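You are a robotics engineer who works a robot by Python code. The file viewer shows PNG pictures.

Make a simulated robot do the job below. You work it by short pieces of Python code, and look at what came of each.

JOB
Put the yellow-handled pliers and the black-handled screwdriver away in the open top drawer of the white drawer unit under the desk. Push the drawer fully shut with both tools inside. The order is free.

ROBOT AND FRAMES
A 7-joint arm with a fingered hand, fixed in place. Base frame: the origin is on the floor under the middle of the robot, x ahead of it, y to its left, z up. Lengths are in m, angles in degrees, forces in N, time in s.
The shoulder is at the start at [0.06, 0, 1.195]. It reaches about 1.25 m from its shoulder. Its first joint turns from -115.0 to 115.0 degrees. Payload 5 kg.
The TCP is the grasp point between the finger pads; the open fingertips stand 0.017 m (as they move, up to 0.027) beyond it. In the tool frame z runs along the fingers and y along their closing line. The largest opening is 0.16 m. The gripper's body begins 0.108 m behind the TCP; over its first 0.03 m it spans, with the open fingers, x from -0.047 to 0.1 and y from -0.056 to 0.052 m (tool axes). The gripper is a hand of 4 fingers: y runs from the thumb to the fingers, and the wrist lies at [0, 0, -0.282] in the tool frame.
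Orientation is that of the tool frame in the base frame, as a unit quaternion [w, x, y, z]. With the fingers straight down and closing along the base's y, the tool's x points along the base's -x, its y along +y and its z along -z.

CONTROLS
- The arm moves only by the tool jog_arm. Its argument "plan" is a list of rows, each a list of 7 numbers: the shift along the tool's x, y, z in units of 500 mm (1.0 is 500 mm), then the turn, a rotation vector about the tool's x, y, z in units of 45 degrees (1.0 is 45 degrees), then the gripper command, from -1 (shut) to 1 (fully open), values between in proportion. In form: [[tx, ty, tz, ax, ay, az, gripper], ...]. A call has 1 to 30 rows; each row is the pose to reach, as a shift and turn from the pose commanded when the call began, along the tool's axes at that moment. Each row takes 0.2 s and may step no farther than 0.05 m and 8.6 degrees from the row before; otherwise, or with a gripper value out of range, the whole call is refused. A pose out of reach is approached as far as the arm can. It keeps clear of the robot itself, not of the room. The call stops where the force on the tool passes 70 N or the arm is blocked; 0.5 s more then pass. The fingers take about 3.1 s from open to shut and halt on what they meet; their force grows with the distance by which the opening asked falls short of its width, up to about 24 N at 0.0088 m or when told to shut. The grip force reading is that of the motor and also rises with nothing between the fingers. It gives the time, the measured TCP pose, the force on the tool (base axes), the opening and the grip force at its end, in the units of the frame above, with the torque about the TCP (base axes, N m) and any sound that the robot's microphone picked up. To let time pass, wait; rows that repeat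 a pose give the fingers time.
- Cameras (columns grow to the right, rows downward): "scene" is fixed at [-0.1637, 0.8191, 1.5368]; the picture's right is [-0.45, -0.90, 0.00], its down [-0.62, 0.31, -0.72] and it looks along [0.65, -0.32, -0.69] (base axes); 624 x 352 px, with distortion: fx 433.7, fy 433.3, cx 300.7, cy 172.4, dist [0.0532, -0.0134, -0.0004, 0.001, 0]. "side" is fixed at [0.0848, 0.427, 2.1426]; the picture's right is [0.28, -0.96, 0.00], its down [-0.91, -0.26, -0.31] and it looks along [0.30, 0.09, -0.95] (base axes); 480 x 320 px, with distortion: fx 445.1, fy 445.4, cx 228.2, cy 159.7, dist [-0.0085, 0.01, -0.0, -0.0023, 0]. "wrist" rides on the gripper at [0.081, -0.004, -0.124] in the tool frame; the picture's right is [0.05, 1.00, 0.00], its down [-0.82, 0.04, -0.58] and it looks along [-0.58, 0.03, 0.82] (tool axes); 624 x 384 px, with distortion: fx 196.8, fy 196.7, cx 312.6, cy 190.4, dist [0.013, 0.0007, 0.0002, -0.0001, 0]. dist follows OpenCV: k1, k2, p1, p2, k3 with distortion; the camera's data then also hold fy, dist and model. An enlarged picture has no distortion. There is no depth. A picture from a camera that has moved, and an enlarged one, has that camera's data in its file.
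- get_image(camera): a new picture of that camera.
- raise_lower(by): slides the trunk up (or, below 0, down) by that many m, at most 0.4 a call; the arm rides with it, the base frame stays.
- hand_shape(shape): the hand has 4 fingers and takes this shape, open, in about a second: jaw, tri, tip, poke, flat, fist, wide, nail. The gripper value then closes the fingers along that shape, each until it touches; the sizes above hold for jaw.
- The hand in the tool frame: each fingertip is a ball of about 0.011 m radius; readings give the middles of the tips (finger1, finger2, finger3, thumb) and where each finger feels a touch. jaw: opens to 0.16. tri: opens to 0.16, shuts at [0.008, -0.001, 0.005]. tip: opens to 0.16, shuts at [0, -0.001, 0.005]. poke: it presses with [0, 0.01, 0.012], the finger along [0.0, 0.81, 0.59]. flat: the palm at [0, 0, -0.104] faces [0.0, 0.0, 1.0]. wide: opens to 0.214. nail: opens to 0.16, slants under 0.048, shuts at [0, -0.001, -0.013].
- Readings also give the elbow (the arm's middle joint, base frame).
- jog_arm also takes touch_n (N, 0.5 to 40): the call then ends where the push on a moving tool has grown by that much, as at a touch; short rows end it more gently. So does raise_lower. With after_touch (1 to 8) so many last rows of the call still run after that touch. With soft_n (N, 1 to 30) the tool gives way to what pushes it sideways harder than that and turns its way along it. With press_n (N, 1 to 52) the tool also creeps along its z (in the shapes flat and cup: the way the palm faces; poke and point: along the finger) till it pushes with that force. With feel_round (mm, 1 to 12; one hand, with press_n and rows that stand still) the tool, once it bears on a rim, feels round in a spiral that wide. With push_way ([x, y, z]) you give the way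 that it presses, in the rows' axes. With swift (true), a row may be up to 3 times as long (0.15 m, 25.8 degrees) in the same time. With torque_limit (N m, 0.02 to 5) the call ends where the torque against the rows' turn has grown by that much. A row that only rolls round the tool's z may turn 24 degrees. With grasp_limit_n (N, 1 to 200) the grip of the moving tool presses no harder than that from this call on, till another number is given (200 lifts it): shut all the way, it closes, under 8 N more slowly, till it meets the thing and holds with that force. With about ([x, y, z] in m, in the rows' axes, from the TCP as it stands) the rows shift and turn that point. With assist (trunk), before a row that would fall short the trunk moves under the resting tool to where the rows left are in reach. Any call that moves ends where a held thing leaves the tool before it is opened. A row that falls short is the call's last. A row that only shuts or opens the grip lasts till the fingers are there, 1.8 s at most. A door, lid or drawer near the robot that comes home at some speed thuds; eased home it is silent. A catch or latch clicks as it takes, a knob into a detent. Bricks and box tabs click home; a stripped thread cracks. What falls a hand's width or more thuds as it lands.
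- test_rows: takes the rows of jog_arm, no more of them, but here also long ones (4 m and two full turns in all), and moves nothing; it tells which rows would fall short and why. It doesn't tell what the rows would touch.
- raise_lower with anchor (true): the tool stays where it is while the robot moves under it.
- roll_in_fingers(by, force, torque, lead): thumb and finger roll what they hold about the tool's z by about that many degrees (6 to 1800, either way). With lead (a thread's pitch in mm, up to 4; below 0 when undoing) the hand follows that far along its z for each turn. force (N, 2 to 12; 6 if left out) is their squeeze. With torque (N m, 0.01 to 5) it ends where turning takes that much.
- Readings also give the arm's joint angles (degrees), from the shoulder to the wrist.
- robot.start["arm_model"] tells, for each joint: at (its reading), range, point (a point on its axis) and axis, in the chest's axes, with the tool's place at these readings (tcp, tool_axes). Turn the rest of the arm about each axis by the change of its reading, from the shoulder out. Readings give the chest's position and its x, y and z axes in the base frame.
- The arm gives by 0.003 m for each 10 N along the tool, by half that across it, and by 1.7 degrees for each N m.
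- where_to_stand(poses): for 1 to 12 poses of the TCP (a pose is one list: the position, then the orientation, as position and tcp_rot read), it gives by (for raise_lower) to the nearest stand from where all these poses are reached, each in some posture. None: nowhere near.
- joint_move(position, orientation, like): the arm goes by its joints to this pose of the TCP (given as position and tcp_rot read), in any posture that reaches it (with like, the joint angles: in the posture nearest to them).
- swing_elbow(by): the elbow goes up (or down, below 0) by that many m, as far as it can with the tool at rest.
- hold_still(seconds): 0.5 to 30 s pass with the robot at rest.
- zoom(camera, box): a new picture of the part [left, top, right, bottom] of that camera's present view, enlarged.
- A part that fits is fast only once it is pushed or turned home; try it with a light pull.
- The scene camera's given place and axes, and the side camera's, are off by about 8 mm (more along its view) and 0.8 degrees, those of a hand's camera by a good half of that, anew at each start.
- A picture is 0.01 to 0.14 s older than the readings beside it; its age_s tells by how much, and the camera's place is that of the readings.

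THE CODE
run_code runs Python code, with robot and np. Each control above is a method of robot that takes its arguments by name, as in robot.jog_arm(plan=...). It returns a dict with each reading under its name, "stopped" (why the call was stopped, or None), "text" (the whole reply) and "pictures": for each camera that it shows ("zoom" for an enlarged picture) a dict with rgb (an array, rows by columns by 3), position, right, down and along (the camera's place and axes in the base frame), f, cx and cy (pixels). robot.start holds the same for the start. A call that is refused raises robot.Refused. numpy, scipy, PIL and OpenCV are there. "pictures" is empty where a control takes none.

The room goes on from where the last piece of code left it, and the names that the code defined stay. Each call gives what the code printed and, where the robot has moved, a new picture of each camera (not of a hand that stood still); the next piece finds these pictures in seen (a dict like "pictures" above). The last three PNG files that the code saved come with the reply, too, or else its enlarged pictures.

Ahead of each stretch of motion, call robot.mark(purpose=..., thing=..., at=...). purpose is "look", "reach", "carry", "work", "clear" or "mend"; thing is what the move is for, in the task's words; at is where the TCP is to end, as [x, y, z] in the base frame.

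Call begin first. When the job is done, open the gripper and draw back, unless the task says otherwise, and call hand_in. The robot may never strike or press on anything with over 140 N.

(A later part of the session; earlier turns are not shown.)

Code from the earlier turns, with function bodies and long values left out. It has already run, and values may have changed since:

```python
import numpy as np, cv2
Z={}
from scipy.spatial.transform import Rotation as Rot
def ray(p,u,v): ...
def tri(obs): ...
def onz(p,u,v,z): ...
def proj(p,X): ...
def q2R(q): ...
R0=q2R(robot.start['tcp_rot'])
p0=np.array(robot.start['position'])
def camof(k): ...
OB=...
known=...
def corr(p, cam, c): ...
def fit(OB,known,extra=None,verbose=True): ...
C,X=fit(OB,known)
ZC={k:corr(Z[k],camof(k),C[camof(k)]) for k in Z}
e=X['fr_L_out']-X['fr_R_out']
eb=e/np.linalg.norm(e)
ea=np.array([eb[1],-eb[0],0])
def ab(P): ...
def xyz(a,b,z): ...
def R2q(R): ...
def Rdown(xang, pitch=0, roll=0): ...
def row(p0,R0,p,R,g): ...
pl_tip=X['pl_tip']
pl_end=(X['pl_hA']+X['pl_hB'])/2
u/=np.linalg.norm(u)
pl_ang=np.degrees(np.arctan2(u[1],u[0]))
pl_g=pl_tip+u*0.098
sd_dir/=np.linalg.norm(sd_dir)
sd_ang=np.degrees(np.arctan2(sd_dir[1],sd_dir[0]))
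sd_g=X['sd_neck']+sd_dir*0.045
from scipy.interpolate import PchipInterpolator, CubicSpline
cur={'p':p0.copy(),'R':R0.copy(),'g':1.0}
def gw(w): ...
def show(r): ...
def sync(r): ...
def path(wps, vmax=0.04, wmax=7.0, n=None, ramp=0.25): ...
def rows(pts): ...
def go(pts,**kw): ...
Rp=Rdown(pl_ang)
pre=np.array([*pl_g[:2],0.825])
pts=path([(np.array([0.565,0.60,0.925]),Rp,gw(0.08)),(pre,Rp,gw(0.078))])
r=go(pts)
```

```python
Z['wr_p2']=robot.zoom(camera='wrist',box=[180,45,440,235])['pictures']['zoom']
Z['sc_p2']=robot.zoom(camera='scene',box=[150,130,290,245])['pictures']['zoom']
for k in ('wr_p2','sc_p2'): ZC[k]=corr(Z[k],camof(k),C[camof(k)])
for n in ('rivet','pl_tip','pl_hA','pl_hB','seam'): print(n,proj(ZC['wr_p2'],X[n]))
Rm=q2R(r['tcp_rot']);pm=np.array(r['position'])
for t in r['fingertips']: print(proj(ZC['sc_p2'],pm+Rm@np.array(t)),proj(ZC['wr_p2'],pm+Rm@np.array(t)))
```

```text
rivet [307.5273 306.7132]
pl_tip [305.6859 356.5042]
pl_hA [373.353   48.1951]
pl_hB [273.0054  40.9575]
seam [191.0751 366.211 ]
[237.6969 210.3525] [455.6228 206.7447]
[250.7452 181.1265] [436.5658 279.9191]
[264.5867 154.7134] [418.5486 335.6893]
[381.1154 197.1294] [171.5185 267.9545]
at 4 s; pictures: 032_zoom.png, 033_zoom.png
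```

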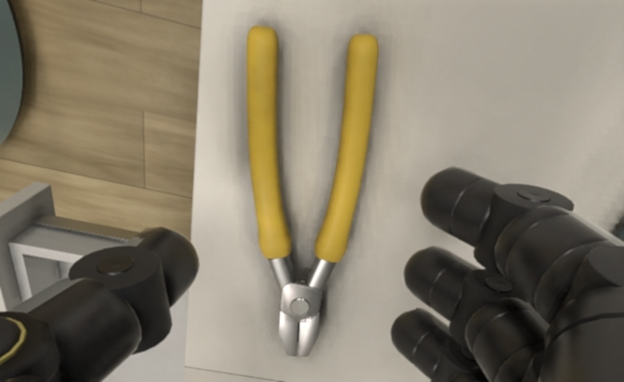

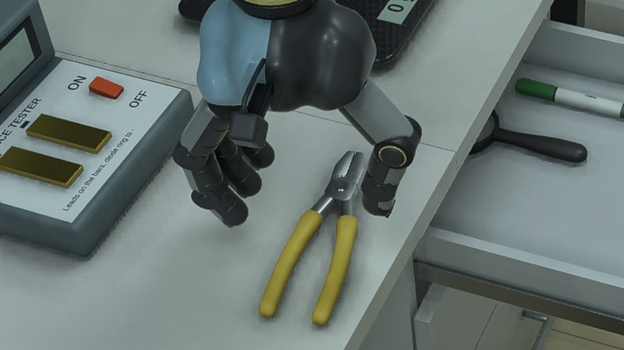

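```python
OB['rivet'].append(('wr_p2',300,306));OB['pl_tip'].append(('wr_p2',298,355));OB['pl_hA'].append(('wr_p2',364,44));OB['pl_hB'].append(('wr_p2',263,36));OB['seam'].append(('wr_p2',185,366))
tp=[pm+Rm@np.array(t) for t in r['fingertips']]
known2=known+[(tp[0],'sc_p2',234,212),(tp[1],'sc_p2',248,183),(tp[2],'sc_p2',261,155),(tp[3],'sc_p2',378,200)]
C,X=fit(OB,known2)
ZC={k:corr(Z[k],camof(k),C[camof(k)]) for k in Z}
for nm,pts_ in [('thumb side',[(247,60),(248,110),(251,160),(256,210),(260,250)]),('finger side',[(378,60),(373,110),(366,160),(356,210),(346,252)]),('tip',[(298,355)])]:
    print(nm,[Rp.T@(onz(ZC['wr_p2'],u,v,0.757)-pre) for u,v in pts_])
```

```text
scene [-1.3723 -4.3025  4.9355] [ 0.0186  0.0694 -0.6894]
side [1.3142 2.4425 4.6322] [-0.7284 -0.6169  0.0728]
wrist [4.0096 0.0593 0.116 ] [-0.0136  0.263  -0.6644]
seam [0.5917 0.5385 0.7515] [1.6 1.3 1.7] [[0.1, -0.2], [-0.7, -0.1], [0.6, -0.7], [-0.1, -0.4], [-0.2, -0.5]]
rivet [0.582  0.6415 0.7657] [1.7 1.3 2.1] [[0.7, 0.5], [0.7, 1.2], [0.5, 1.0], [0.2, -0.3]]
pl_tip [0.6146 0.619  0.7656] [1.7 1.3 2. ] [[-0.0, -0.7], [-0.5, -0.4], [-0.5, -1.1], [0.9, 0.5]]
pl_hA [0.4893 0.7334 0.7585] [1.7 1.4 2.3] [[0.0, -0.3], [-0.5, 0.4], [-0.1, 0.2]]
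pl_hB [0.4654 0.7002 0.7587] [1.7 1.4 2.3] [[-0.3, 0.4], [-0.2, 0.1], [-0.2, 0.4]]
sd_tip [0.3704 0.7599 0.7576] [2.2 1.6 3.2] [[-0.4, -0.1], [0.3, 0.4]]
sd_hole [0.44   0.9366 0.7846] [2.5 1.9 3.5] [[-0.0, -0.0], [0.0, 0.0]]
sd_neck [0.4046 0.8549 0.7677] [2.4 1.7 3.4] [[0.4, 0.1], [-0.4, -0.4]]
mk_end [0.7925 0.2533 0.5157] [2.8 2.  3.2] [[-0.3, -0.0], [0.8, 0.1], [0.1, -0.4]]
mg_end [0.7539 0.3343 0.52  ] [2.7 2.  4.3] [[-0.6, -0.1], [0.7, 0.5], [0.2, 0.0]]
fr_R_out [0.7263 0.0523 0.5949] [2.1 1.6 1.9] [[-0.3, 0.1], [0.5, 0.0], [0.2, -0.2]]
fr_R_in [0.7381 0.0642 0.5947] [2.2 1.6 2. ] [[-0.6, -0.4], [0.3, -0.1], [-0.0, -0.6]]
fr_L_out [0.4309 0.3457 0.5951] [2.  1.6 2. ] [[0.0, 0.6], [0.7, -0.1]]
fr_L_in [0.442  0.3578 0.5947] [2.  1.6 2. ] [[0.1, -0.4], [-0.3, 0.2]]
fr_L_bot [0.4307 0.3454 0.4756] [2.2 1.7 2.7] [[0.3, 0.2], [-0.4, -1.0]]
box_R [0.7167 0.1033 0.5684] [2.1 1.6 2.1] [[-0.5, -0.2], [0.2, -0.5], [0.4, -0.3]]
box_R_bot [0.7183 0.1097 0.5113] [2.7 1.8 2.9] [[3.4, -0.3], [-0.5, 4.1], [0.4, 2.3]]
box_L [0.4812 0.3372 0.5684] [2.1 1.6 2.2] [[-0.3, 0.0], [0.3, 0.2]]
h_R [0.6115 0.1117 0.5344] [2.1 1.7 2.1] [[0.8, 0.5], [-1.4, -1.5], [-0.7, 0.0]]
h_L [0.4915 0.2305 0.5344] [2.2 1.7 2.2] [[0.1, -0.1], [-0.1, -0.0]]
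deskcorner [0.988  0.1435 0.7516] [3.  1.9 2. ] [[-0.5, 0.4], [-0.3, -0.0]]
f1 [ 0.7992 -0.0743 -0.    ] [3.6 3.  1. ] [[0.2, -0.2], [-0.2, -0.0]]
f2 [ 0.6733  0.0504 -0.    ] [3.5 3.  1. ] [[-0.1, -0.1], [0.0, 0.4]]
f3 [ 1.0531 -0.3286  0.0001] [4.4 3.8 1. ] [[-0.1, 0.5], [-0.7, 0.9]]
sc_h [-2.5868  0.7665]
sc_h [-0.1337  0.7636]
sc_h [2.2199 2.1667]
sc_h [-0.9553 -2.131 ]
si_h [1.2119 0.2967]
si_h [-0.358  -0.0457]
si_h [-0.7514 -0.0726]
sc_p2 [ 0.8433 -1.3829]
sc_p2 [ 0.1072 -1.6673]
sc_p2 [ 1.1502 -0.1279]
sc_p2 [ 0.5681 -2.2217]
thumb side [array([ 0.0628, -0.0303,  0.068 ]), array([ 0.0435, -0.0305,  0.068 ]), array([ 0.0215, -0.0299,  0.068 ]), array([-0.0039, -0.0281,  0.068 ]), array([-0.0272, -0.0265,  0.068 ])]
finger side [array([0.0663, 0.0243, 0.068 ]), array([0.047, 0.025, 0.068]), array([0.025 , 0.0248, 0.068 ]), array([-0.0006,  0.0231,  0.068 ]), array([-0.0255,  0.0206,  0.068 ])]
tip [array([-0.1049, -0.0029,  0.068 ])]
at 4 s; pictures: none, as the robot has not moved
```

```python
Rg=Rdown(pl_ang,0,-1.5)
gp=pre+Rp@np.array([-0.002,-0.001,0])
r=go(path([(np.array([*gp[:2],0.780]),Rg,gw(0.074))],vmax=0.02))
pts=[(np.array([*gp[:2],z]),Rg,gw(0.074)) for z in (0.776,0.773,0.770,0.768,0.766,0.764)]
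r=go(pts,touch_n=2.5)
```

```text
time: 5.4
position: [0.5379, 0.6752, 0.7787]
tcp_rot: [0.004, 0.307, 0.952, 0.011]
ft_force: [-0.4, 0.1, -0.3]
wrist_torque: [0.0, -0.01, -0.02]
grip_width: 0.0739
gripper_force: 0.1
shape: jaw
fingertips: [[0.0304, 0.0485, 0.0061], [-0.0005, 0.0481, 0.0067], [-0.0296, 0.0481, 0.0064], [-0.0003, -0.0492, 0.0041]]
joint angles: [-54.4, 65.2, 0.5, 71.4, -0.8, 42.0, 0.9]
elbow: [0.3355, 0.3835, 1.3643]
joints allow a turn about the tool's z of: [200.0, -200.0]
trunk travel left (down, up): [-0.55, 0.44]
chest position: [0.0006, 0.0015, 1.1959]
chest axes: [[1.0, 0.0, -0.0001], [0.0, 1.0, -0.0005], [0.0001, 0.0005, 1.0]]
time: 6.9
position: [0.5378, 0.6759, 0.7693]
tcp_rot: [0.004, 0.307, 0.952, 0.011]
ft_force: [-0.4, -0.1, 1.3]
wrist_torque: [-0.05, 0.03, -0.05]
grip_width: 0.0741
gripper_force: 0.1
shape: jaw
fingertips: [[0.0304, 0.0485, 0.0061], [-0.0005, 0.0481, 0.0067], [-0.0296, 0.0481, 0.0064], [-0.0006, -0.0496, 0.0041]]
touch: [-, -, -, [0.0009, -0.0549, 0.0181]]
joint angles: [-54.4, 66.1, 0.5, 70.9, -0.8, 41.6, 1.0]
elbow: [0.3366, 0.3866, 1.3577]
joints allow a turn about the tool's z of: [200.0, -200.0]
trunk travel left (down, up): [-0.55, 0.44]
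chest position: [0.0006, 0.0014, 1.1958]
chest axes: [[1.0, 0.0, -0.0001], [0.0, 1.0, -0.0004], [0.0001, 0.0004, 1.0]]
stopped in row 5: the force on the tool changed by as much as was asked; the commanded pose now lies on the row's line, as far along as the tool got
at 7 s; pictures: scene, wrist, side
```

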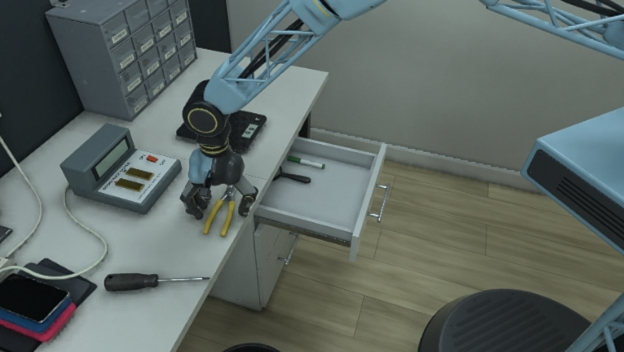

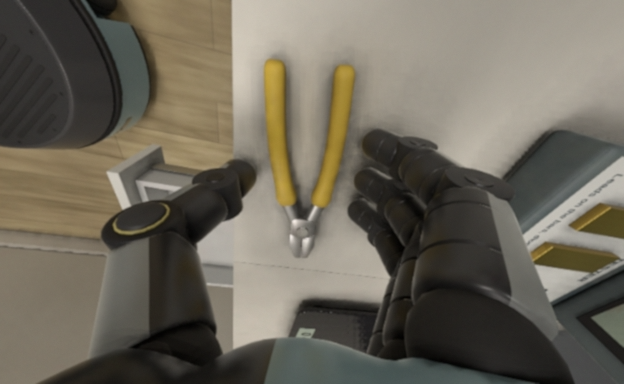

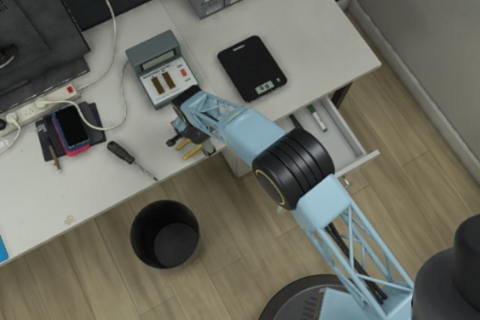

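```python
Rg=Rdown(pl_ang,0,-0.8)
pc=cur['p']+np.array([0,0,-0.0004])
r=go([(pc,Rg,gw(0.06)),(pc,Rg,gw(0.036))],grasp_limit_n=18)
z=robot.zoom(camera='wrist',box=[200,45,440,275])
z=robot.zoom(camera='scene',box=[170,165,274,240])
```

```text
time: 8.7
position: [0.5393, 0.6746, 0.7697]
tcp_rot: [0.003, 0.306, 0.952, 0.008]
ft_force: [0.8, -0.7, -0.4]
wrist_torque: [0.03, 0.0, -0.01]
grip_width: 0.0449
gripper_force: 18.4
shape: jaw
fingertips: [[0.0302, 0.0326, 0.0057], [-0.0005, 0.0326, 0.0061], [-0.0301, 0.0275, 0.0051], [0.0003, -0.034, 0.0031]]
touch: [[0.0304, 0.025, 0.007], [0.0012, 0.0242, 0.008], [-0.0264, 0.0215, 0.0074], [0.0018, -0.0238, 0.0057]]
joint angles: [-54.4, 66.2, 0.5, 70.4, -0.8, 42.4, 1.0]
elbow: [0.335, 0.3869, 1.3579]
joints allow a turn about the tool's z of: [200.0, -200.0]
trunk travel left (down, up): [-0.55, 0.44]
chest position: [0.0007, 0.0014, 1.1959]
chest axes: [[1.0, 0.0, -0.0001], [0.0, 1.0, -0.0004], [0.0001, 0.0004, 1.0]]
at 9 s; pictures: scene, wrist, side, 038_zoom.png, 039_zoom.png
```

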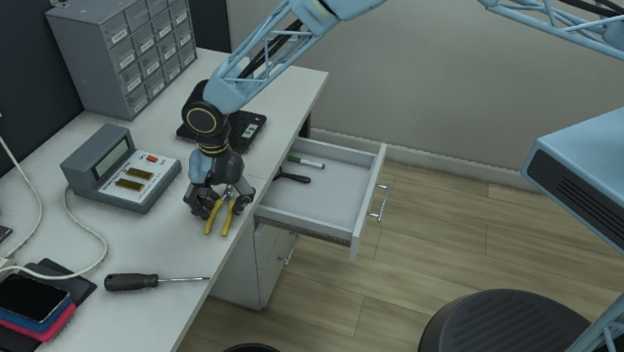

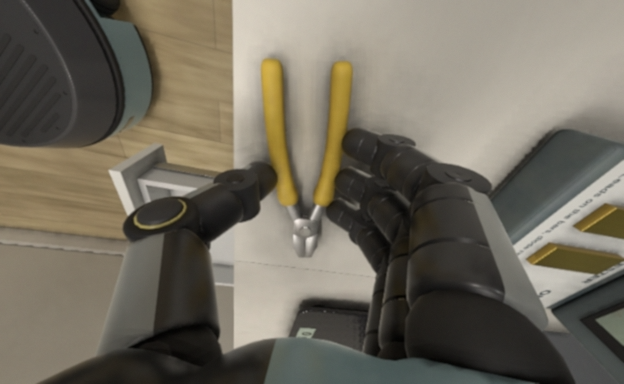

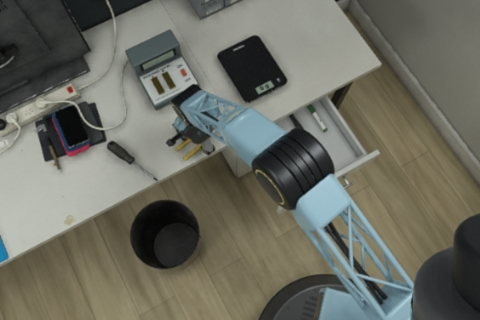

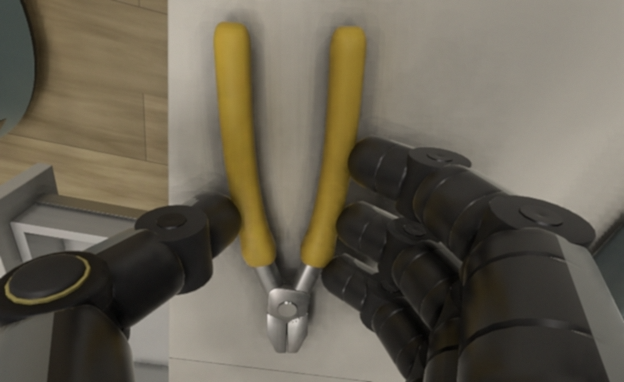

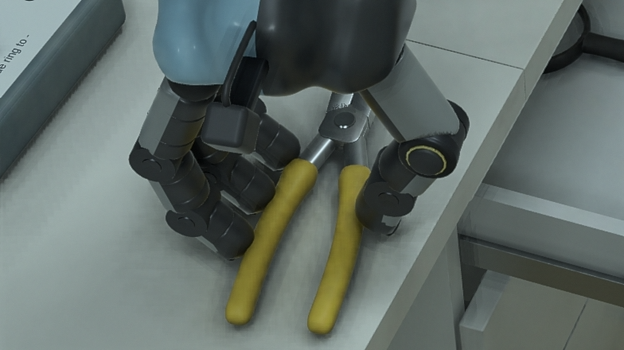

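```python
robot.mark(purpose='carry',thing='yellow-handled pliers',at=[float(v) for v in xyz(0.66,-0.31,0.525)])
g=cur['g']
r=go(path([(cur['p']+np.array([0,0,0.04]),Rg,g)],vmax=0.012))
z=robot.zoom(camera='wrist',box=[200,45,440,275])
z=robot.zoom(camera='scene',box=[160,150,274,240])
```

```text
time: 10.1
position: [0.5384, 0.6739, 0.8101]
tcp_rot: [0.003, 0.306, 0.952, 0.008]
ft_force: [-0.1, 1.1, -1.2]
wrist_torque: [-0.01, 0.04, -0.03]
grip_width: 0.0449
gripper_force: 18.2
shape: jaw
fingertips: [[0.0302, 0.0326, 0.0057], [-0.0005, 0.0326, 0.0061], [-0.0301, 0.0275, 0.0051], [0.0003, -0.0327, 0.0027]]
touch: [[0.0305, 0.0246, 0.0076], [0.0009, 0.0237, 0.0079], [-0.0253, 0.0215, 0.0073], [0.0014, -0.0241, 0.0056]]
joint angles: [-54.4, 62.7, 0.6, 71.9, -1.0, 44.4, 1.0]
elbow: [0.3306, 0.3773, 1.388]
joints allow a turn about the tool's z of: [200.0, -200.0]
trunk travel left (down, up): [-0.55, 0.44]
chest position: [0.0006, 0.0014, 1.1958]
chest axes: [[1.0, 0.0, 0.0], [0.0, 1.0, -0.0004], [0.0, 0.0004, 1.0]]
at 10 s; pictures: scene, wrist, side, 042_zoom.png, 043_zoom.png
```

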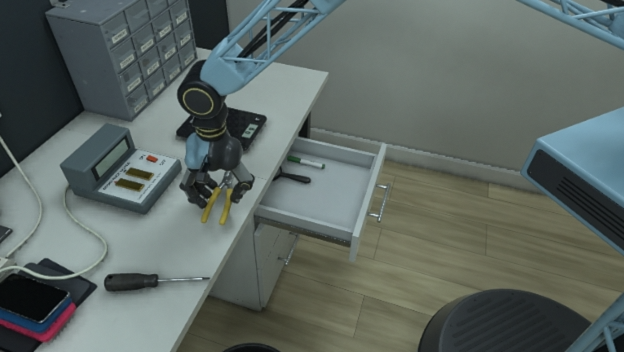

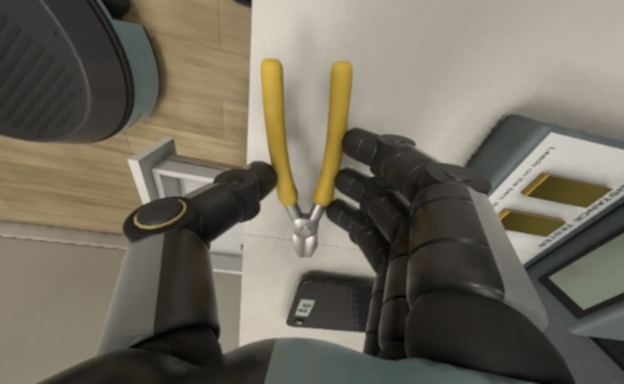

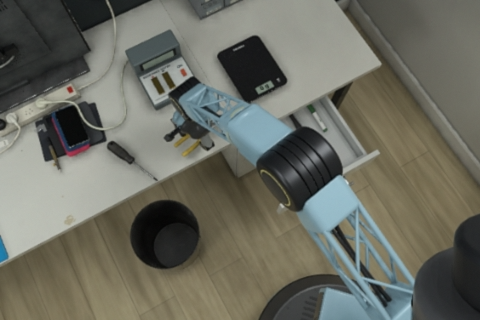

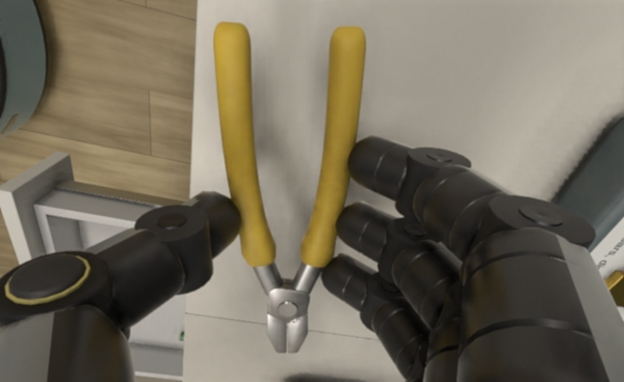

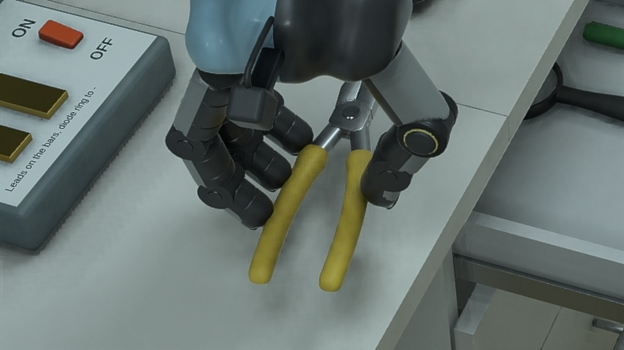

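```python
Z['sc_p3']=z['pictures']['zoom'];Z['wr_p3']=robot.zoom(camera='wrist',box=[200,45,440,275])['pictures']['zoom']
for k in ('wr_p3','sc_p3'): ZC[k]=corr(Z[k],camof(k),C[camof(k)])
Rm=q2R(r['tcp_rot']);pm=np.array(r['position'])
def tl(P): return Rm.T@(P-pm)
for n,a_,b_ in [('f1 mid',(540,215),(180,143)),('f1 dist',(440,157),(208,195)),('th mid',(47,277),(421,141)),('th dist',(172,220),(394,180)),('rivet',(287,310),(349,112)),('hA',(349,38),(260,273)),('hB',(232,34),(330,281))]:
    P,e=tri([(ZC['wr_p3'],*a_),(ZC['sc_p3'],*b_)]);print(n,tl(P),e)
print(onz(ZC['wr_p3'],287,352,pm[2]-0.006)-pm, tl(onz(ZC['wr_p3'],287,352,pm[2]-0.006)))
for n in ('fr_R_in','box_R','box_L','mk_end','mg_end','seam','h_L','h_R','fr_L_out'): print(n,ab(X[n]))
```

```text
f1 mid [ 0.0432  0.065  -0.0533] [1.1, 1.1]
f1 dist [ 0.043   0.0542 -0.0132] [1.4, 1.4]
th mid [ 0.0173 -0.0655 -0.0559] [0.0, 0.0]
th dist [ 0.0114 -0.0452 -0.0139] [0.1, 0.1]
rivet [-0.0524  0.0022  0.0011] [0.6, 0.6]
hA [0.0751 0.0176 0.0091] [0.8, 0.8]
hB [ 0.0734 -0.0228  0.0093] [0.8, 0.8]
[ 0.0816 -0.0535 -0.006 ] [-0.0975  0.004   0.0061]
fr_R_in [ 0.5675 -0.4762  0.5947]
box_R [ 0.58   -0.4334  0.5684]
box_L [ 0.5788 -0.1015  0.5684]
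mk_end [ 0.7397 -0.3809  0.5157]
mg_end [ 0.7696 -0.2964  0.52  ]
seam [ 0.7991 -0.0372  0.7515]
h_L [ 0.5106 -0.1843  0.5344]
h_R [ 0.5115 -0.3532  0.5344]
fr_L_out [ 0.5492 -0.06    0.5951]
at 10 s; pictures: 045_zoom.png
```

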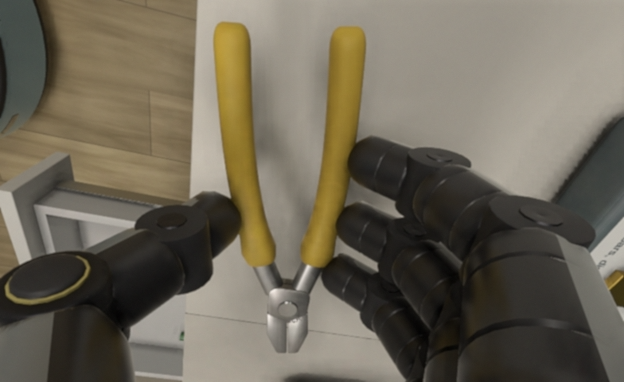

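```python
pts=path([(xyz(0.79,-0.11,0.825),Rg,g),(xyz(0.695,-0.26,0.79),Rg,g),(xyz(0.676,-0.308,0.68),Rg,g),(xyz(0.675,-0.31,0.55),Rg,g)],vmax=0.036)
print(len(pts));print([ab(q[0]).round(3).tolist() for q in pts]);print(robot.test_rows(plan=rows(pts))['text'])
r=go(pts)
```

```text
25
[[0.858, 0.097, 0.809], [0.857, 0.093, 0.81], [0.855, 0.081, 0.812], [0.85, 0.061, 0.816], [0.843, 0.033, 0.819], [0.833, 0.001, 0.822], [0.822, -0.032, 0.824], [0.809, -0.065, 0.825], [0.796, -0.097, 0.825], [0.781, -0.129, 0.824], [0.763, -0.159, 0.821], [0.743, -0.187, 0.816], [0.723, -0.215, 0.809], [0.704, -0.243, 0.799], [0.691, -0.27, 0.781], [0.684, -0.288, 0.752], [0.679, -0.301, 0.72], [0.676, -0.308, 0.686], [0.676, -0.309, 0.651], [0.675, -0.309, 0.617], [0.675, -0.31, 0.588], [0.675, -0.31, 0.568], [0.675, -0.31, 0.556], [0.675, -0.31, 0.551], [0.675, -0.31, 0.55]]
every row is in reach
fingertips at the last pose, as now bent (base frame): [[0.693, 0.302, 0.544], [0.717, 0.283, 0.544], [0.739, 0.263, 0.545], [0.679, 0.23, 0.546]]
time: 15.5
position: [0.6983, 0.2561, 0.5495]
tcp_rot: [0.003, 0.306, 0.952, 0.008]
ft_force: [-0.1, -0.1, -1.9]
wrist_torque: [0.01, -0.01, 0.02]
grip_width: 0.0423
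gripper_force: 17.5
shape: jaw
fingertips: [[0.0302, 0.0326, 0.0057], [-0.0002, 0.0316, 0.0062], [-0.0299, 0.0267, 0.0046], [-0.0001, -0.0344, 0.0036]]
touch: [[0.0296, 0.0255, 0.0093], [0.0003, 0.0225, 0.0082], [-0.0261, 0.0212, 0.0082], [0.0013, -0.0254, 0.0082]]
joint angles: [-19.8, 78.2, 2.7, 83.5, -7.5, 17.6, -26.8]
elbow: [0.5246, 0.1706, 1.2545]
joints allow a turn about the tool's z of: [250.0, -190.0]
trunk travel left (down, up): [-0.55, 0.44]
chest position: [0.0008, 0.0013, 1.1958]
chest axes: [[1.0, 0.0, -0.0003], [0.0, 1.0, -0.0003], [0.0003, 0.0003, 1.0]]
at 15 s; pictures: scene, wrist, side
```

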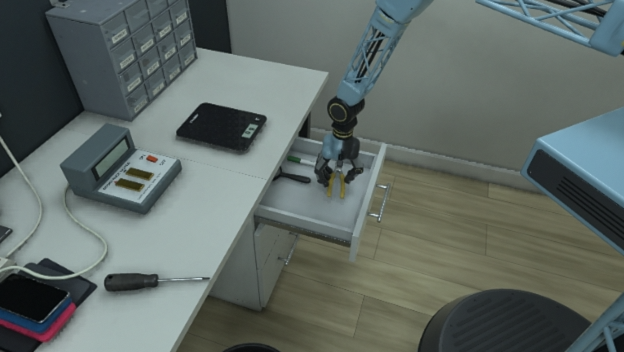

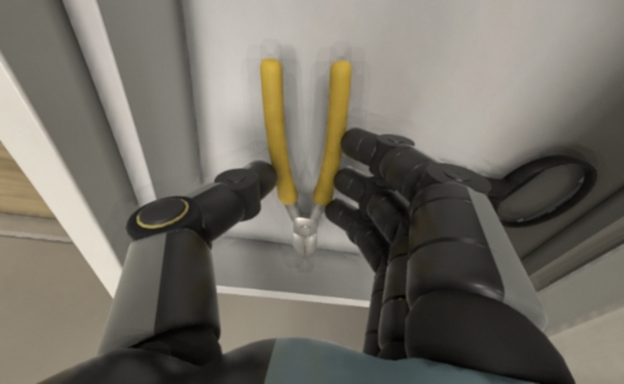

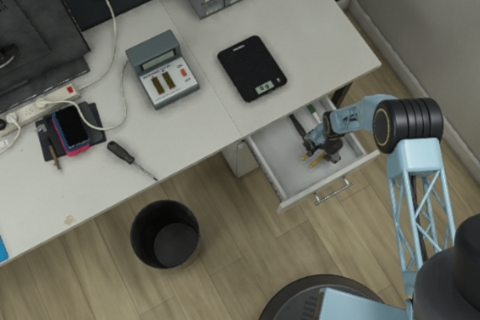

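```python
pts=[(xyz(0.675,-0.31,z_),Rg,g) for z_ in (0.545,0.540,0.535,0.531,0.527,0.523,0.519,0.515,0.511,0.507)]
r=go(pts,touch_n=3)
```

```text
time: 17.4
position: [0.6989, 0.2565, 0.5278]
tcp_rot: [0.003, 0.306, 0.952, 0.008]
ft_force: [0.5, 0.3, -0.9]
wrist_torque: [0.0, 0.04, 0.0]
grip_width: 0.0423
gripper_force: 17.4
shape: jaw
fingertips: [[0.0302, 0.0326, 0.0057], [-0.0002, 0.0316, 0.0062], [-0.0299, 0.0267, 0.0046], [-0.0001, -0.0344, 0.0036]]
touch: [[0.0298, 0.0248, 0.0082], [0.0014, 0.0234, 0.008], [-0.0263, 0.0203, 0.0084], [0.0013, -0.0248, 0.0082]]
joint angles: [-19.9, 80.8, 2.7, 81.1, -7.6, 17.4, -26.8]
elbow: [0.5294, 0.1726, 1.2322]
joints allow a turn about the tool's z of: [250.0, -190.0]
trunk travel left (down, up): [-0.55, 0.44]
chest position: [0.0007, 0.0012, 1.1958]
chest axes: [[1.0, 0.0, -0.0002], [0.0, 1.0, -0.0002], [0.0002, 0.0002, 1.0]]
stopped in row 7: the force on the tool changed by as much as was asked; the commanded pose now lies on the row's line, as far along as the tool got
at 17 s; pictures: scene, wrist, side
```

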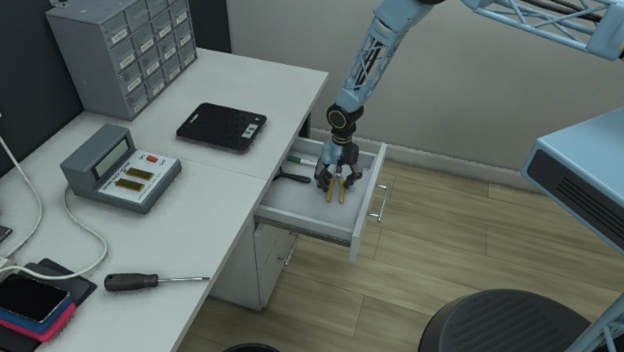

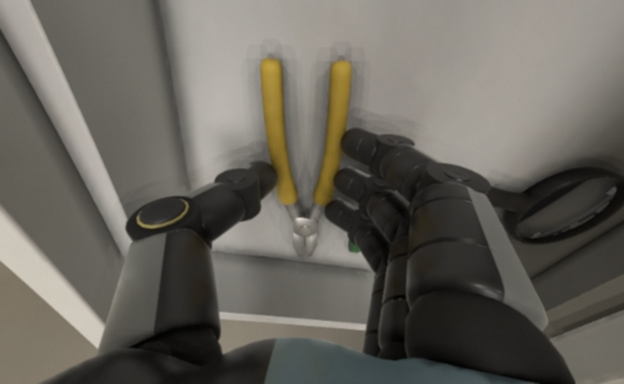

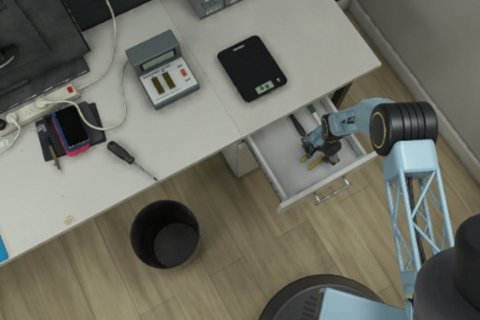

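```python
robot.mark(purpose='clear',thing='yellow-handled pliers',at=[float(v) for v in xyz(0.675,-0.31,0.62)])
r=go([(cur['p'],Rg,gw(0.064))])
sd_dir=X['sd_neck']-X['sd_tip'];sd_dir[2]=0;sd_dir/=np.linalg.norm(sd_dir);sd_ang=np.degrees(np.arctan2(sd_dir[1],sd_dir[0]));sd_g=X['sd_neck']+sd_dir*0.046
Rs=Rdown(sd_ang,7,-0.8);g=gw(0.064)
pre=np.array([*sd_g[:2],0.772])-Rs[:,2]*0.055
print(sd_ang,sd_g,ab(pre))
pts=path([(xyz(0.675,-0.305,0.63),Rg,g),(xyz(0.69,-0.22,0.79),Rdown(pl_ang-10,1,-0.8),g),(xyz(0.78,0.0,0.865),Rdown(pl_ang-38,4,-0.8),g),(xyz(0.895,0.27,0.865),Rdown(sd_ang+4,7,-0.8),g),(pre,Rs,g)],vmax=0.044,ramp=0.2)
print(len(pts));print([ab(q[0]).round(3).tolist() for q in pts]);print(robot.test_rows(plan=rows(pts))['text'])
z=robot.zoom(camera='wrist',box=[200,45,440,275])
```

```text
time: 18.1
position: [0.6981, 0.2575, 0.5266]
tcp_rot: [0.003, 0.306, 0.952, 0.008]
ft_force: [0.9, 1.2, -0.4]
wrist_torque: [0.01, -0.01, -0.03]
grip_width: 0.0462
gripper_force: 0.0
shape: jaw
fingertips: [[0.0305, 0.035, 0.0053], [-0.0002, 0.033, 0.0055], [-0.0302, 0.0293, 0.0049], [0.0002, -0.0345, 0.0045]]
touch: [[0.0313, 0.0253, 0.0089], [0.001, 0.0235, 0.009], -, [0.003, -0.0242, 0.008]]
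joint angles: [-19.8, 80.8, 2.7, 81.2, -7.6, 17.4, -26.8]
elbow: [0.5276, 0.1689, 1.2318]
joints allow a turn about the tool's z of: [250.0, -190.0]
trunk travel left (down, up): [-0.55, 0.44]
chest position: [0.0006, 0.0012, 1.1959]
chest axes: [[1.0, 0.0, -0.0001], [0.0, 1.0, -0.0002], [0.0001, 0.0002, 1.0]]
70.21460731026946 [0.4201 0.8982 0.7677] [0.9257 0.3364 0.8266]
27
[[0.676, -0.312, 0.529], [0.676, -0.312, 0.537], [0.675, -0.312, 0.556], [0.675, -0.31, 0.586], [0.675, -0.306, 0.626], [0.676, -0.297, 0.667], [0.678, -0.281, 0.706], [0.682, -0.26, 0.743], [0.687, -0.235, 0.777], [0.695, -0.202, 0.803], [0.708, -0.166, 0.822], [0.723, -0.13, 0.838], [0.739, -0.093, 0.85], [0.756, -0.055, 0.859], [0.773, -0.016, 0.864], [0.79, 0.023, 0.865], [0.806, 0.062, 0.865], [0.822, 0.101, 0.865], [0.839, 0.141, 0.865], [0.856, 0.18, 0.865], [0.872, 0.219, 0.865], [0.889, 0.257, 0.865], [0.905, 0.292, 0.859], [0.916, 0.316, 0.843], [0.923, 0.33, 0.832], [0.925, 0.336, 0.827], [0.926, 0.336, 0.827]]
every row is in reach
fingertips at the last pose, as now bent (base frame): [[0.464, 0.908, 0.823], [0.453, 0.88, 0.82], [0.441, 0.853, 0.816], [0.378, 0.907, 0.821]]
at 19 s; pictures: scene, wrist, side, 053_zoom.png
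```

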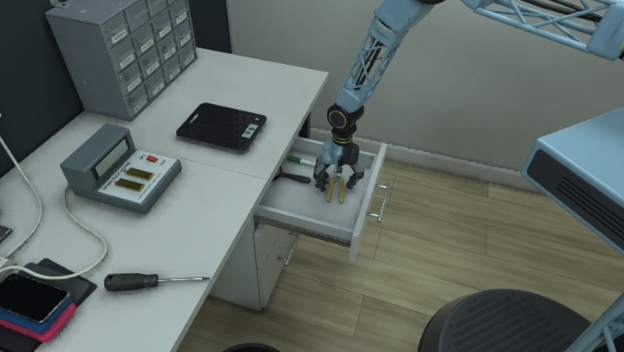

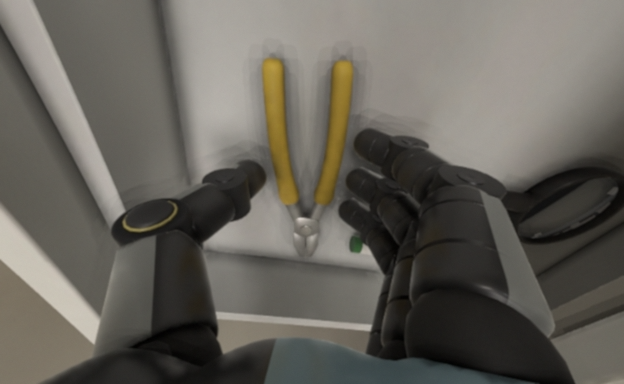

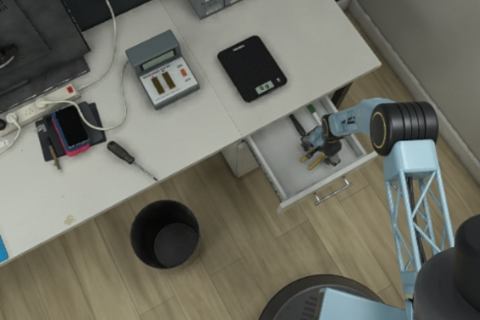

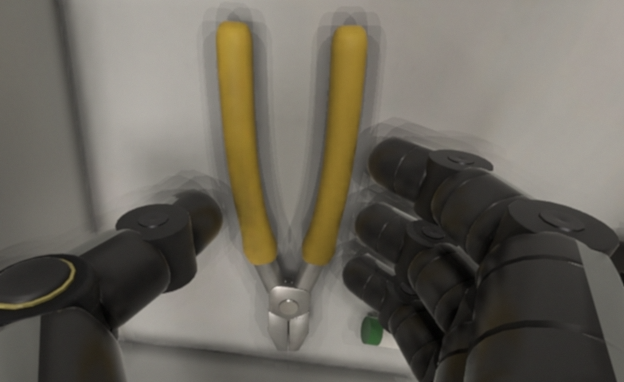

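```python
robot.mark(purpose='reach',thing='black-handled screwdriver',at=[float(sd_g[0]),float(sd_g[1]),0.772])
r=go(pts)
Z['wr_s2']=robot.zoom(camera='wrist',box=[180,45,440,275])['pictures']['zoom']
Z['sc_s2']=robot.zoom(camera='scene',box=[80,215,230,315])['pictures']['zoom']
for k in ('wr_s2','sc_s2'): ZC[k]=corr(Z[k],camof(k),C[camof(k)])
for n in ('sd_tip','sd_neck','sd_hole'): print(n,proj(ZC['wr_s2'],X[n]))
```

```text
time: 24.4
position: [0.4161, 0.8905, 0.8256]
tcp_rot: [-0.028, 0.817, 0.573, 0.053]
ft_force: [0.0, -0.2, -0.2]
wrist_torque: [-0.02, -0.01, 0.0]
grip_width: 0.0639
gripper_force: 0.0
shape: jaw
fingertips: [[0.0298, 0.0423, 0.0059], [0.0, 0.0421, 0.0065], [-0.0296, 0.0422, 0.0055], [-0.0001, -0.0441, 0.0037]]
joint angles: [-74.1, 76.9, -17.5, 40.7, 19.2, 57.3, 81.4]
elbow: [0.2122, 0.4712, 1.2713]
joints allow a turn about the tool's z of: [100.0, -270.0]
trunk travel left (down, up): [-0.55, 0.44]
chest position: [0.0012, 0.0011, 1.195]
chest axes: [[1.0, 0.0001, -0.0003], [-0.0001, 1.0, -0.0006], [0.0003, 0.0006, 1.0]]
sd_tip [300.0811 342.2579]
sd_neck [305.3368 242.0898]
sd_hole [324.832  100.0578]
at 24 s; pictures: scene, wrist, side, 056_zoom.png, 057_zoom.png
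```

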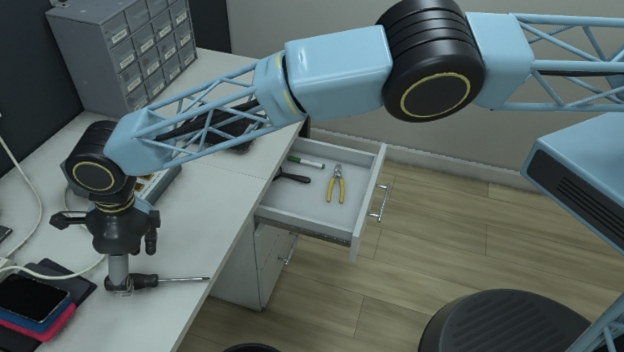

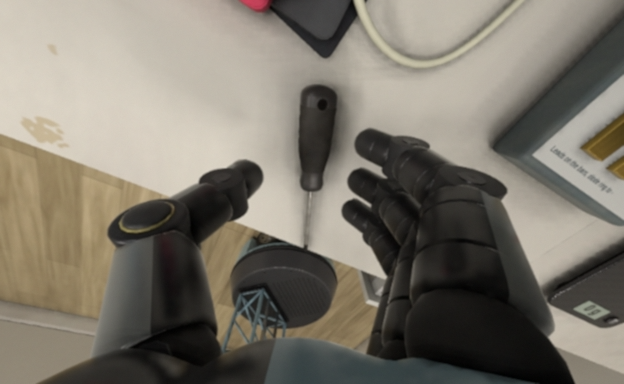

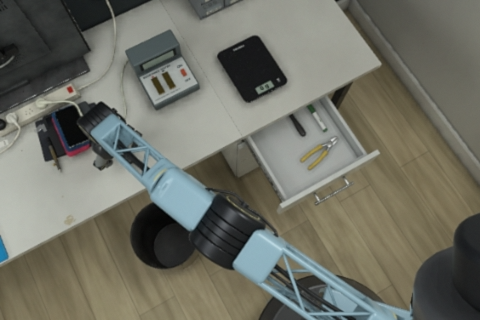

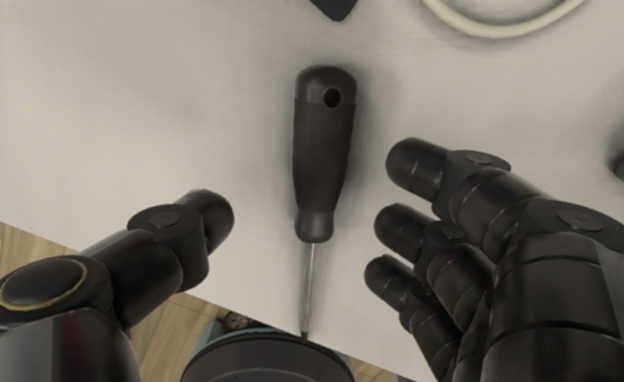

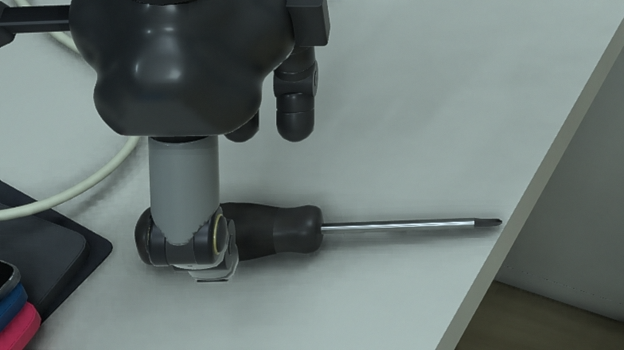

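```python
print(cur['p'],pre)
for n,u_,v_,z_ in [('end',326,80,0.767),('mid',321,165,0.766),('knob',314,228,0.764),('neck',312,243,0.764),('tip',304,337,0.754),('L',293,130,0.767),('R',354,130,0.767)]:
    P=onz(ZC['wr_s2'],u_,v_,z_);print(n,P,Rs.T@(P-pre))
print(tri([(ZC['wr_s2'],332,97),(ZC['sc_sd'],98,183),(ZC['si_sd'],115,73)]))
print(tri([(ZC['wr_s2'],304,338),(ZC['sc_sd'],527,190),(ZC['si_sd'],360,269)]))
```

```text
[0.4171 0.8922 0.8266] [0.4171 0.8922 0.8266]
end [0.4435 0.9439 0.767 ] [0.0499 0.0064 0.0663]
mid [0.4286 0.9011 0.766 ] [0.0048 0.0069 0.0617]
knob [0.4125 0.8615 0.764 ] [-0.0379  0.0052  0.0585]
neck [0.408 0.851 0.764] [-0.0491  0.0046  0.0571]
tip [0.3741 0.7611 0.754 ] [-0.1457  0.0031  0.0553]
L [0.419  0.9249 0.767 ] [ 0.0239 -0.0102  0.0628]
R [0.4519 0.9152 0.767 ] [0.0259 0.024  0.0636]
(array([0.4425, 0.9371, 0.7815]), [1.5, 0.1, 1.6])
(array([0.3726, 0.7601, 0.7539]), [1.2, 0.6, 1.5])
at 24 s; pictures: none, as the robot has not moved
```

```python
gp=np.array([*sd_g[:2],0.7725])+Rs[:,1]*0.0068;gp[2]=0.7728
Rs2=Rdown(sd_ang-1.2,7,-0.8)
pts=path([(gp-Rs2[:,2]*0.025,Rs2,gw(0.06)),(gp,Rs2,gw(0.056))],vmax=0.012)
print(len(pts),robot.test_rows(plan=rows(pts))['text'])
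r=go(pts)
if not r['stopped'] and np.linalg.norm(r['ft_force'])<6:
    r=go([(cur['p'],Rs2,gw(0.04)),(cur['p'],Rs2,gw(0.015))],grasp_limit_n=18)
z=robot.zoom(camera='wrist',box=[200,45,440,295])
z=robot.zoom(camera='scene',box=[80,215,230,315])
```

```text
7 every row is in reach
fingertips at the last pose, as now bent (base frame): [[0.476, 0.91, 0.77], [0.465, 0.882, 0.766], [0.454, 0.854, 0.762], [0.385, 0.913, 0.767]]
time: 26.0
position: [0.4264, 0.8967, 0.7726]
tcp_rot: [-0.027, 0.821, 0.568, 0.054]
ft_force: [0.0, 0.0, 2.0]
wrist_torque: [-0.06, -0.03, 0.02]
grip_width: 0.0566
gripper_force: 0.0
shape: jaw
fingertips: [[0.0303, 0.0391, 0.0073], [0.0, 0.0394, 0.0056], [-0.0291, 0.0391, 0.006], [-0.0005, -0.0416, 0.0041]]
touch: [-, -, [-0.0373, 0.038, 0.0189], -]
joint angles: [-72.7, 83.7, -17.4, 32.8, 19.1, 58.2, 83.1]
elbow: [0.2226, 0.4712, 1.2098]
joints allow a turn about the tool's z of: [90.0, -270.0]
trunk travel left (down, up): [-0.55, 0.44]
chest position: [0.0009, 0.0006, 1.1951]
chest axes: [[1.0, 0.0, 0.0], [0.0, 1.0, -0.0002], [0.0, 0.0002, 1.0]]
time: 27.7
position: [0.4256, 0.896, 0.7711]
tcp_rot: [-0.028, 0.822, 0.567, 0.053]
ft_force: [0.2, -0.3, 0.8]
mean force: [0.56, 0.19, 1.57]
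wrist_torque: [-0.01, 0.0, 0.04]
grip_width: 0.0314
gripper_force: 18.0
shape: jaw
fingertips: [[0.0299, 0.0248, 0.0056], [0.0, 0.0248, 0.0053], [-0.0294, 0.0246, 0.0045], [-0.0002, -0.0239, 0.0023]]
touch: [[0.0302, 0.0164, 0.0059], [0.0001, 0.0172, 0.0046], [-0.0315, 0.0153, 0.003], [0.0006, -0.0136, 0.0045]]
joint angles: [-72.7, 83.6, -17.3, 33.1, 19.1, 58.0, 83.0]
elbow: [0.2226, 0.4712, 1.2098]
joints allow a turn about the tool's z of: [90.0, -270.0]
trunk travel left (down, up): [-0.55, 0.44]
chest position: [0.0009, 0.0008, 1.1951]
chest axes: [[1.0, 0.0, 0.0], [0.0, 1.0, -0.0004], [0.0, 0.0004, 1.0]]
at 28 s; pictures: scene, wrist, side, 062_zoom.png, 063_zoom.png
```

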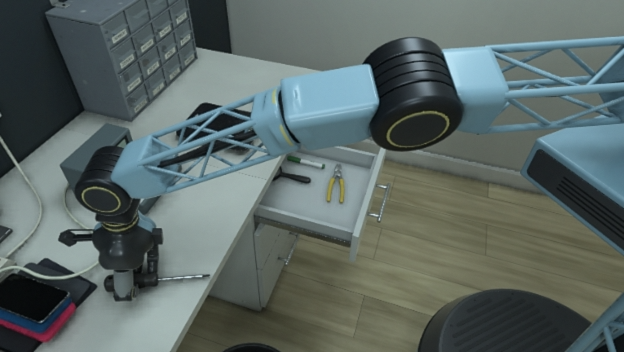

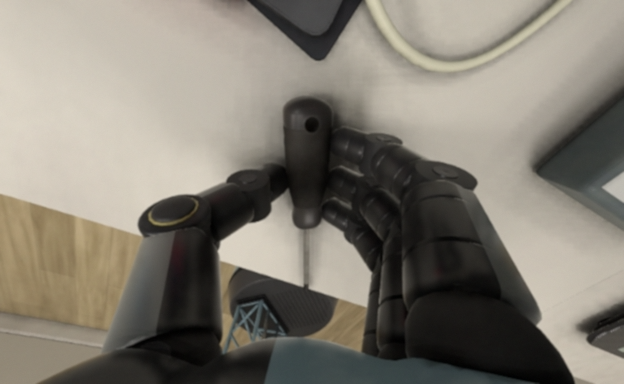

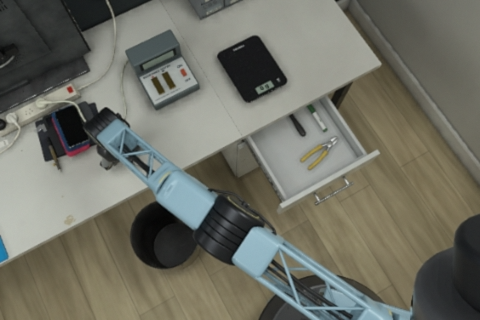

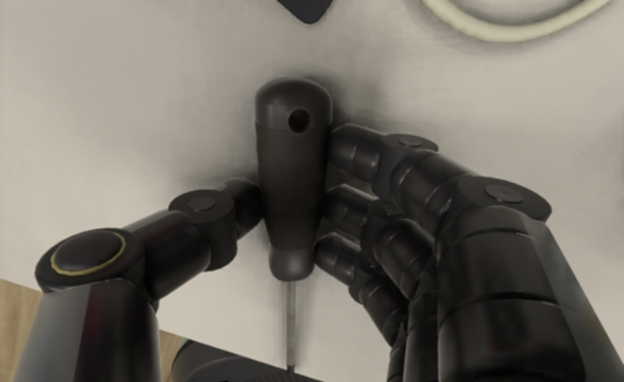

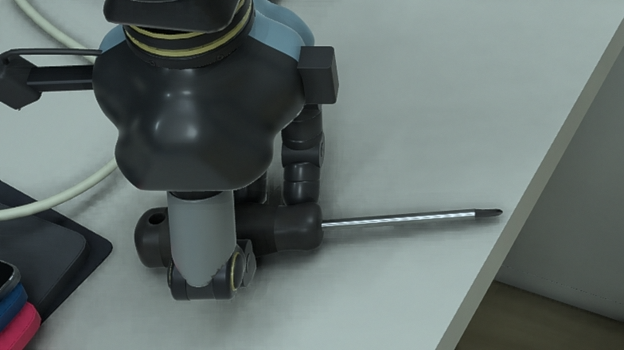

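```python
Z['si_d6']=robot.zoom(camera='side',box=[270,100,370,180])['pictures']['zoom']
Z['sc_d6']=robot.zoom(camera='scene',box=[265,145,385,215])['pictures']['zoom']
for k in ('si_d6','sc_d6'): ZC[k]=corr(Z[k],camof(k),C[camof(k)])
g=cur['g']
Rq=Rdown(pl_ang,7,-0.8)
pts=path([(cur['p']+np.array([-0.002,-0.005,0.035]),Rs2,g),(xyz(0.875,0.22,0.845),Rdown(sd_ang+14,7,-0.8),g),(xyz(0.76,-0.03,0.84),Rdown(sd_ang+50,7,-0.8),g),(xyz(0.692,-0.165,0.76),Rdown(pl_ang-3,7,-0.8),g),(xyz(0.692,-0.185,0.64),Rq,g),(xyz(0.712,-0.187,0.56),Rq,g)],vmax=0.04,ramp=0.2)
print(len(pts))
for q in pts: print(ab(q[0]).round(3),'tip',ab(q[0]+q[1]@[-0.147,0,0]).round(3),'knuckle',max(ab(q[0]+q[1]@[x_,0.075,-0.055])[0] for x_ in(-0.045,0.045)).round(3))
print(robot.test_rows(plan=rows(pts))['text'])
```

```text
26
[0.935 0.332 0.774] tip [0.802 0.273 0.756] knuckle 1.0
[0.934 0.332 0.782] tip [0.801 0.273 0.764] knuckle 0.999
[0.932 0.331 0.8  ] tip [0.799 0.272 0.782] knuckle 0.997
[0.921 0.317 0.822] tip [0.789 0.254 0.804] knuckle 0.987
[0.905 0.285 0.835] tip [0.779 0.212 0.817] knuckle 0.975
[0.889 0.25  0.843] tip [0.769 0.166 0.825] knuckle 0.962
[0.872 0.214 0.845] tip [0.76  0.12  0.827] knuckle 0.949
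[0.855 0.178 0.845] tip [0.752 0.075 0.827] knuckle 0.934
[0.839 0.142 0.845] tip [0.745 0.03  0.827] knuckle 0.92
[0.822 0.106 0.844] tip [ 0.74  -0.014  0.826] knuckle 0.905
[0.806 0.069 0.843] tip [ 0.734 -0.058  0.825] knuckle 0.889
[0.79  0.033 0.842] tip [ 0.73  -0.1    0.824] knuckle 0.873
[ 0.773 -0.003  0.841] tip [ 0.726 -0.141  0.823] knuckle 0.855
[ 0.756 -0.038  0.839] tip [ 0.722 -0.18   0.821] knuckle 0.837
[ 0.738 -0.073  0.831] tip [ 0.717 -0.217  0.813] knuckle 0.817
[ 0.72  -0.105  0.816] tip [ 0.712 -0.251  0.798] knuckle 0.796
[ 0.704 -0.135  0.796] tip [ 0.708 -0.281  0.778] knuckle 0.78
[ 0.693 -0.161  0.768] tip [ 0.707 -0.306  0.75 ] knuckle 0.772
[ 0.692 -0.174  0.731] tip [ 0.711 -0.318  0.713] knuckle 0.772
[ 0.692 -0.18   0.692] tip [ 0.714 -0.325  0.674] knuckle 0.773
[ 0.692 -0.184  0.652] tip [ 0.716 -0.328  0.634] knuckle 0.774
[ 0.695 -0.186  0.615] tip [ 0.718 -0.33   0.597] knuckle 0.776
[ 0.703 -0.187  0.586] tip [ 0.727 -0.331  0.568] knuckle 0.784
[ 0.709 -0.187  0.568] tip [ 0.733 -0.331  0.55 ] knuckle 0.791
[ 0.712 -0.187  0.561] tip [ 0.735 -0.331  0.543] knuckle 0.793
[ 0.712 -0.187  0.56 ] tip [ 0.736 -0.331  0.542] knuckle 0.794
every row is in reach
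fingertips at the last pose, as now bent (base frame): [[0.625, 0.41, 0.556], [0.649, 0.392, 0.552], [0.673, 0.374, 0.55], [0.621, 0.352, 0.556]]
at 28 s; pictures: scene, wrist, side, 065_zoom.png, 066_zoom.png
```

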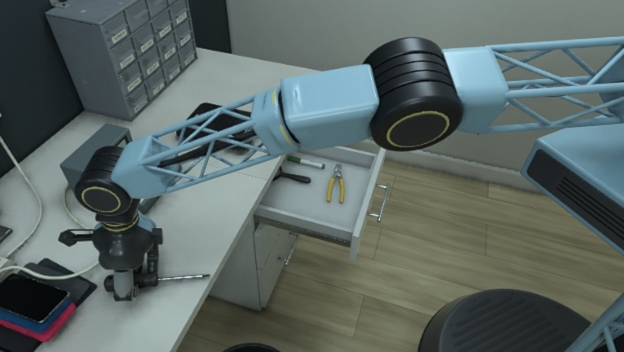

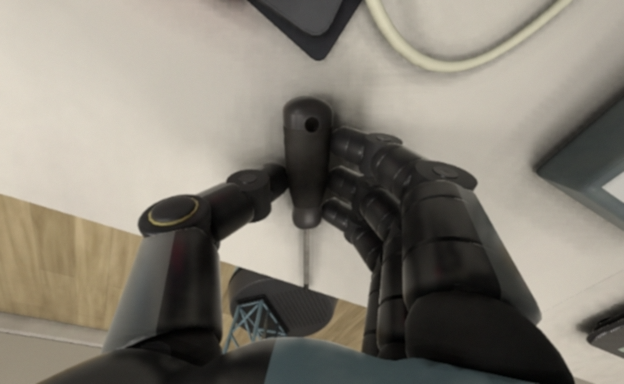

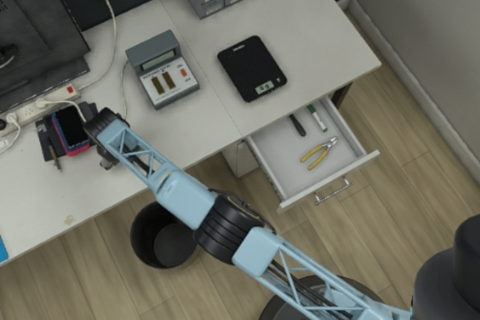

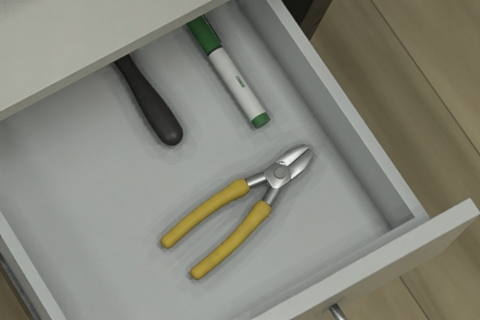

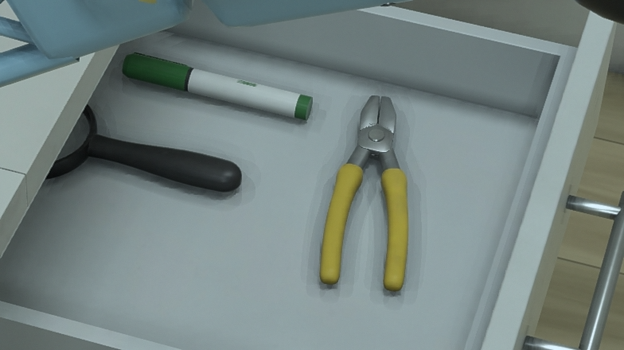

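```python
print([ab(onz(ZC['si_d6'],u_,v_,0.516)) for u_,v_ in [(163,244),(192,276),(240,181),(308,147),(178,143),(262,124)]])
robot.mark(purpose='carry',thing='black-handled screwdriver',at=[float(v) for v in xyz(0.712,-0.187,0.531)])
r=go(pts)
z=robot.zoom(camera='scene',box=[255,140,395,230])
```

```text
[array([ 0.6806, -0.2311,  0.516 ]), array([ 0.6401, -0.2385,  0.516 ]), array([ 0.699 , -0.3294,  0.516 ]), array([ 0.6968, -0.4057,  0.516 ]), array([ 0.7612, -0.2978,  0.516 ]), array([ 0.7385, -0.3796,  0.516 ])]
time: 33.3
position: [0.6349, 0.373, 0.5574]
tcp_rot: [-0.058, 0.305, 0.95, 0.026]
ft_force: [-0.2, 1.3, -0.9]
wrist_torque: [0.03, 0.02, 0.02]
grip_width: 0.0288
gripper_force: 18.4
shape: jaw
fingertips: [[0.0307, 0.0244, 0.0061], [0.0, 0.0248, 0.0053], [-0.03, 0.0224, 0.0056], [0.0003, -0.0237, 0.0023]]
touch: [[0.0301, 0.0162, 0.0059], [-0.0002, 0.0171, 0.0047], [-0.0311, 0.0153, 0.004], [0.001, -0.0145, 0.0045]]
joint angles: [-24.3, 78.6, 8.3, 81.9, -3.6, 22.4, -25.0]
elbow: [0.5125, 0.2125, 1.2517]
joints allow a turn about the tool's z of: [240.0, -190.0]
trunk travel left (down, up): [-0.55, 0.44]
chest position: [0.001, 0.0006, 1.1952]
chest axes: [[1.0, 0.0, -0.0001], [0.0, 1.0, -0.0002], [0.0001, 0.0002, 1.0]]
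at 33 s; pictures: scene, wrist, side, 070_zoom.png
```

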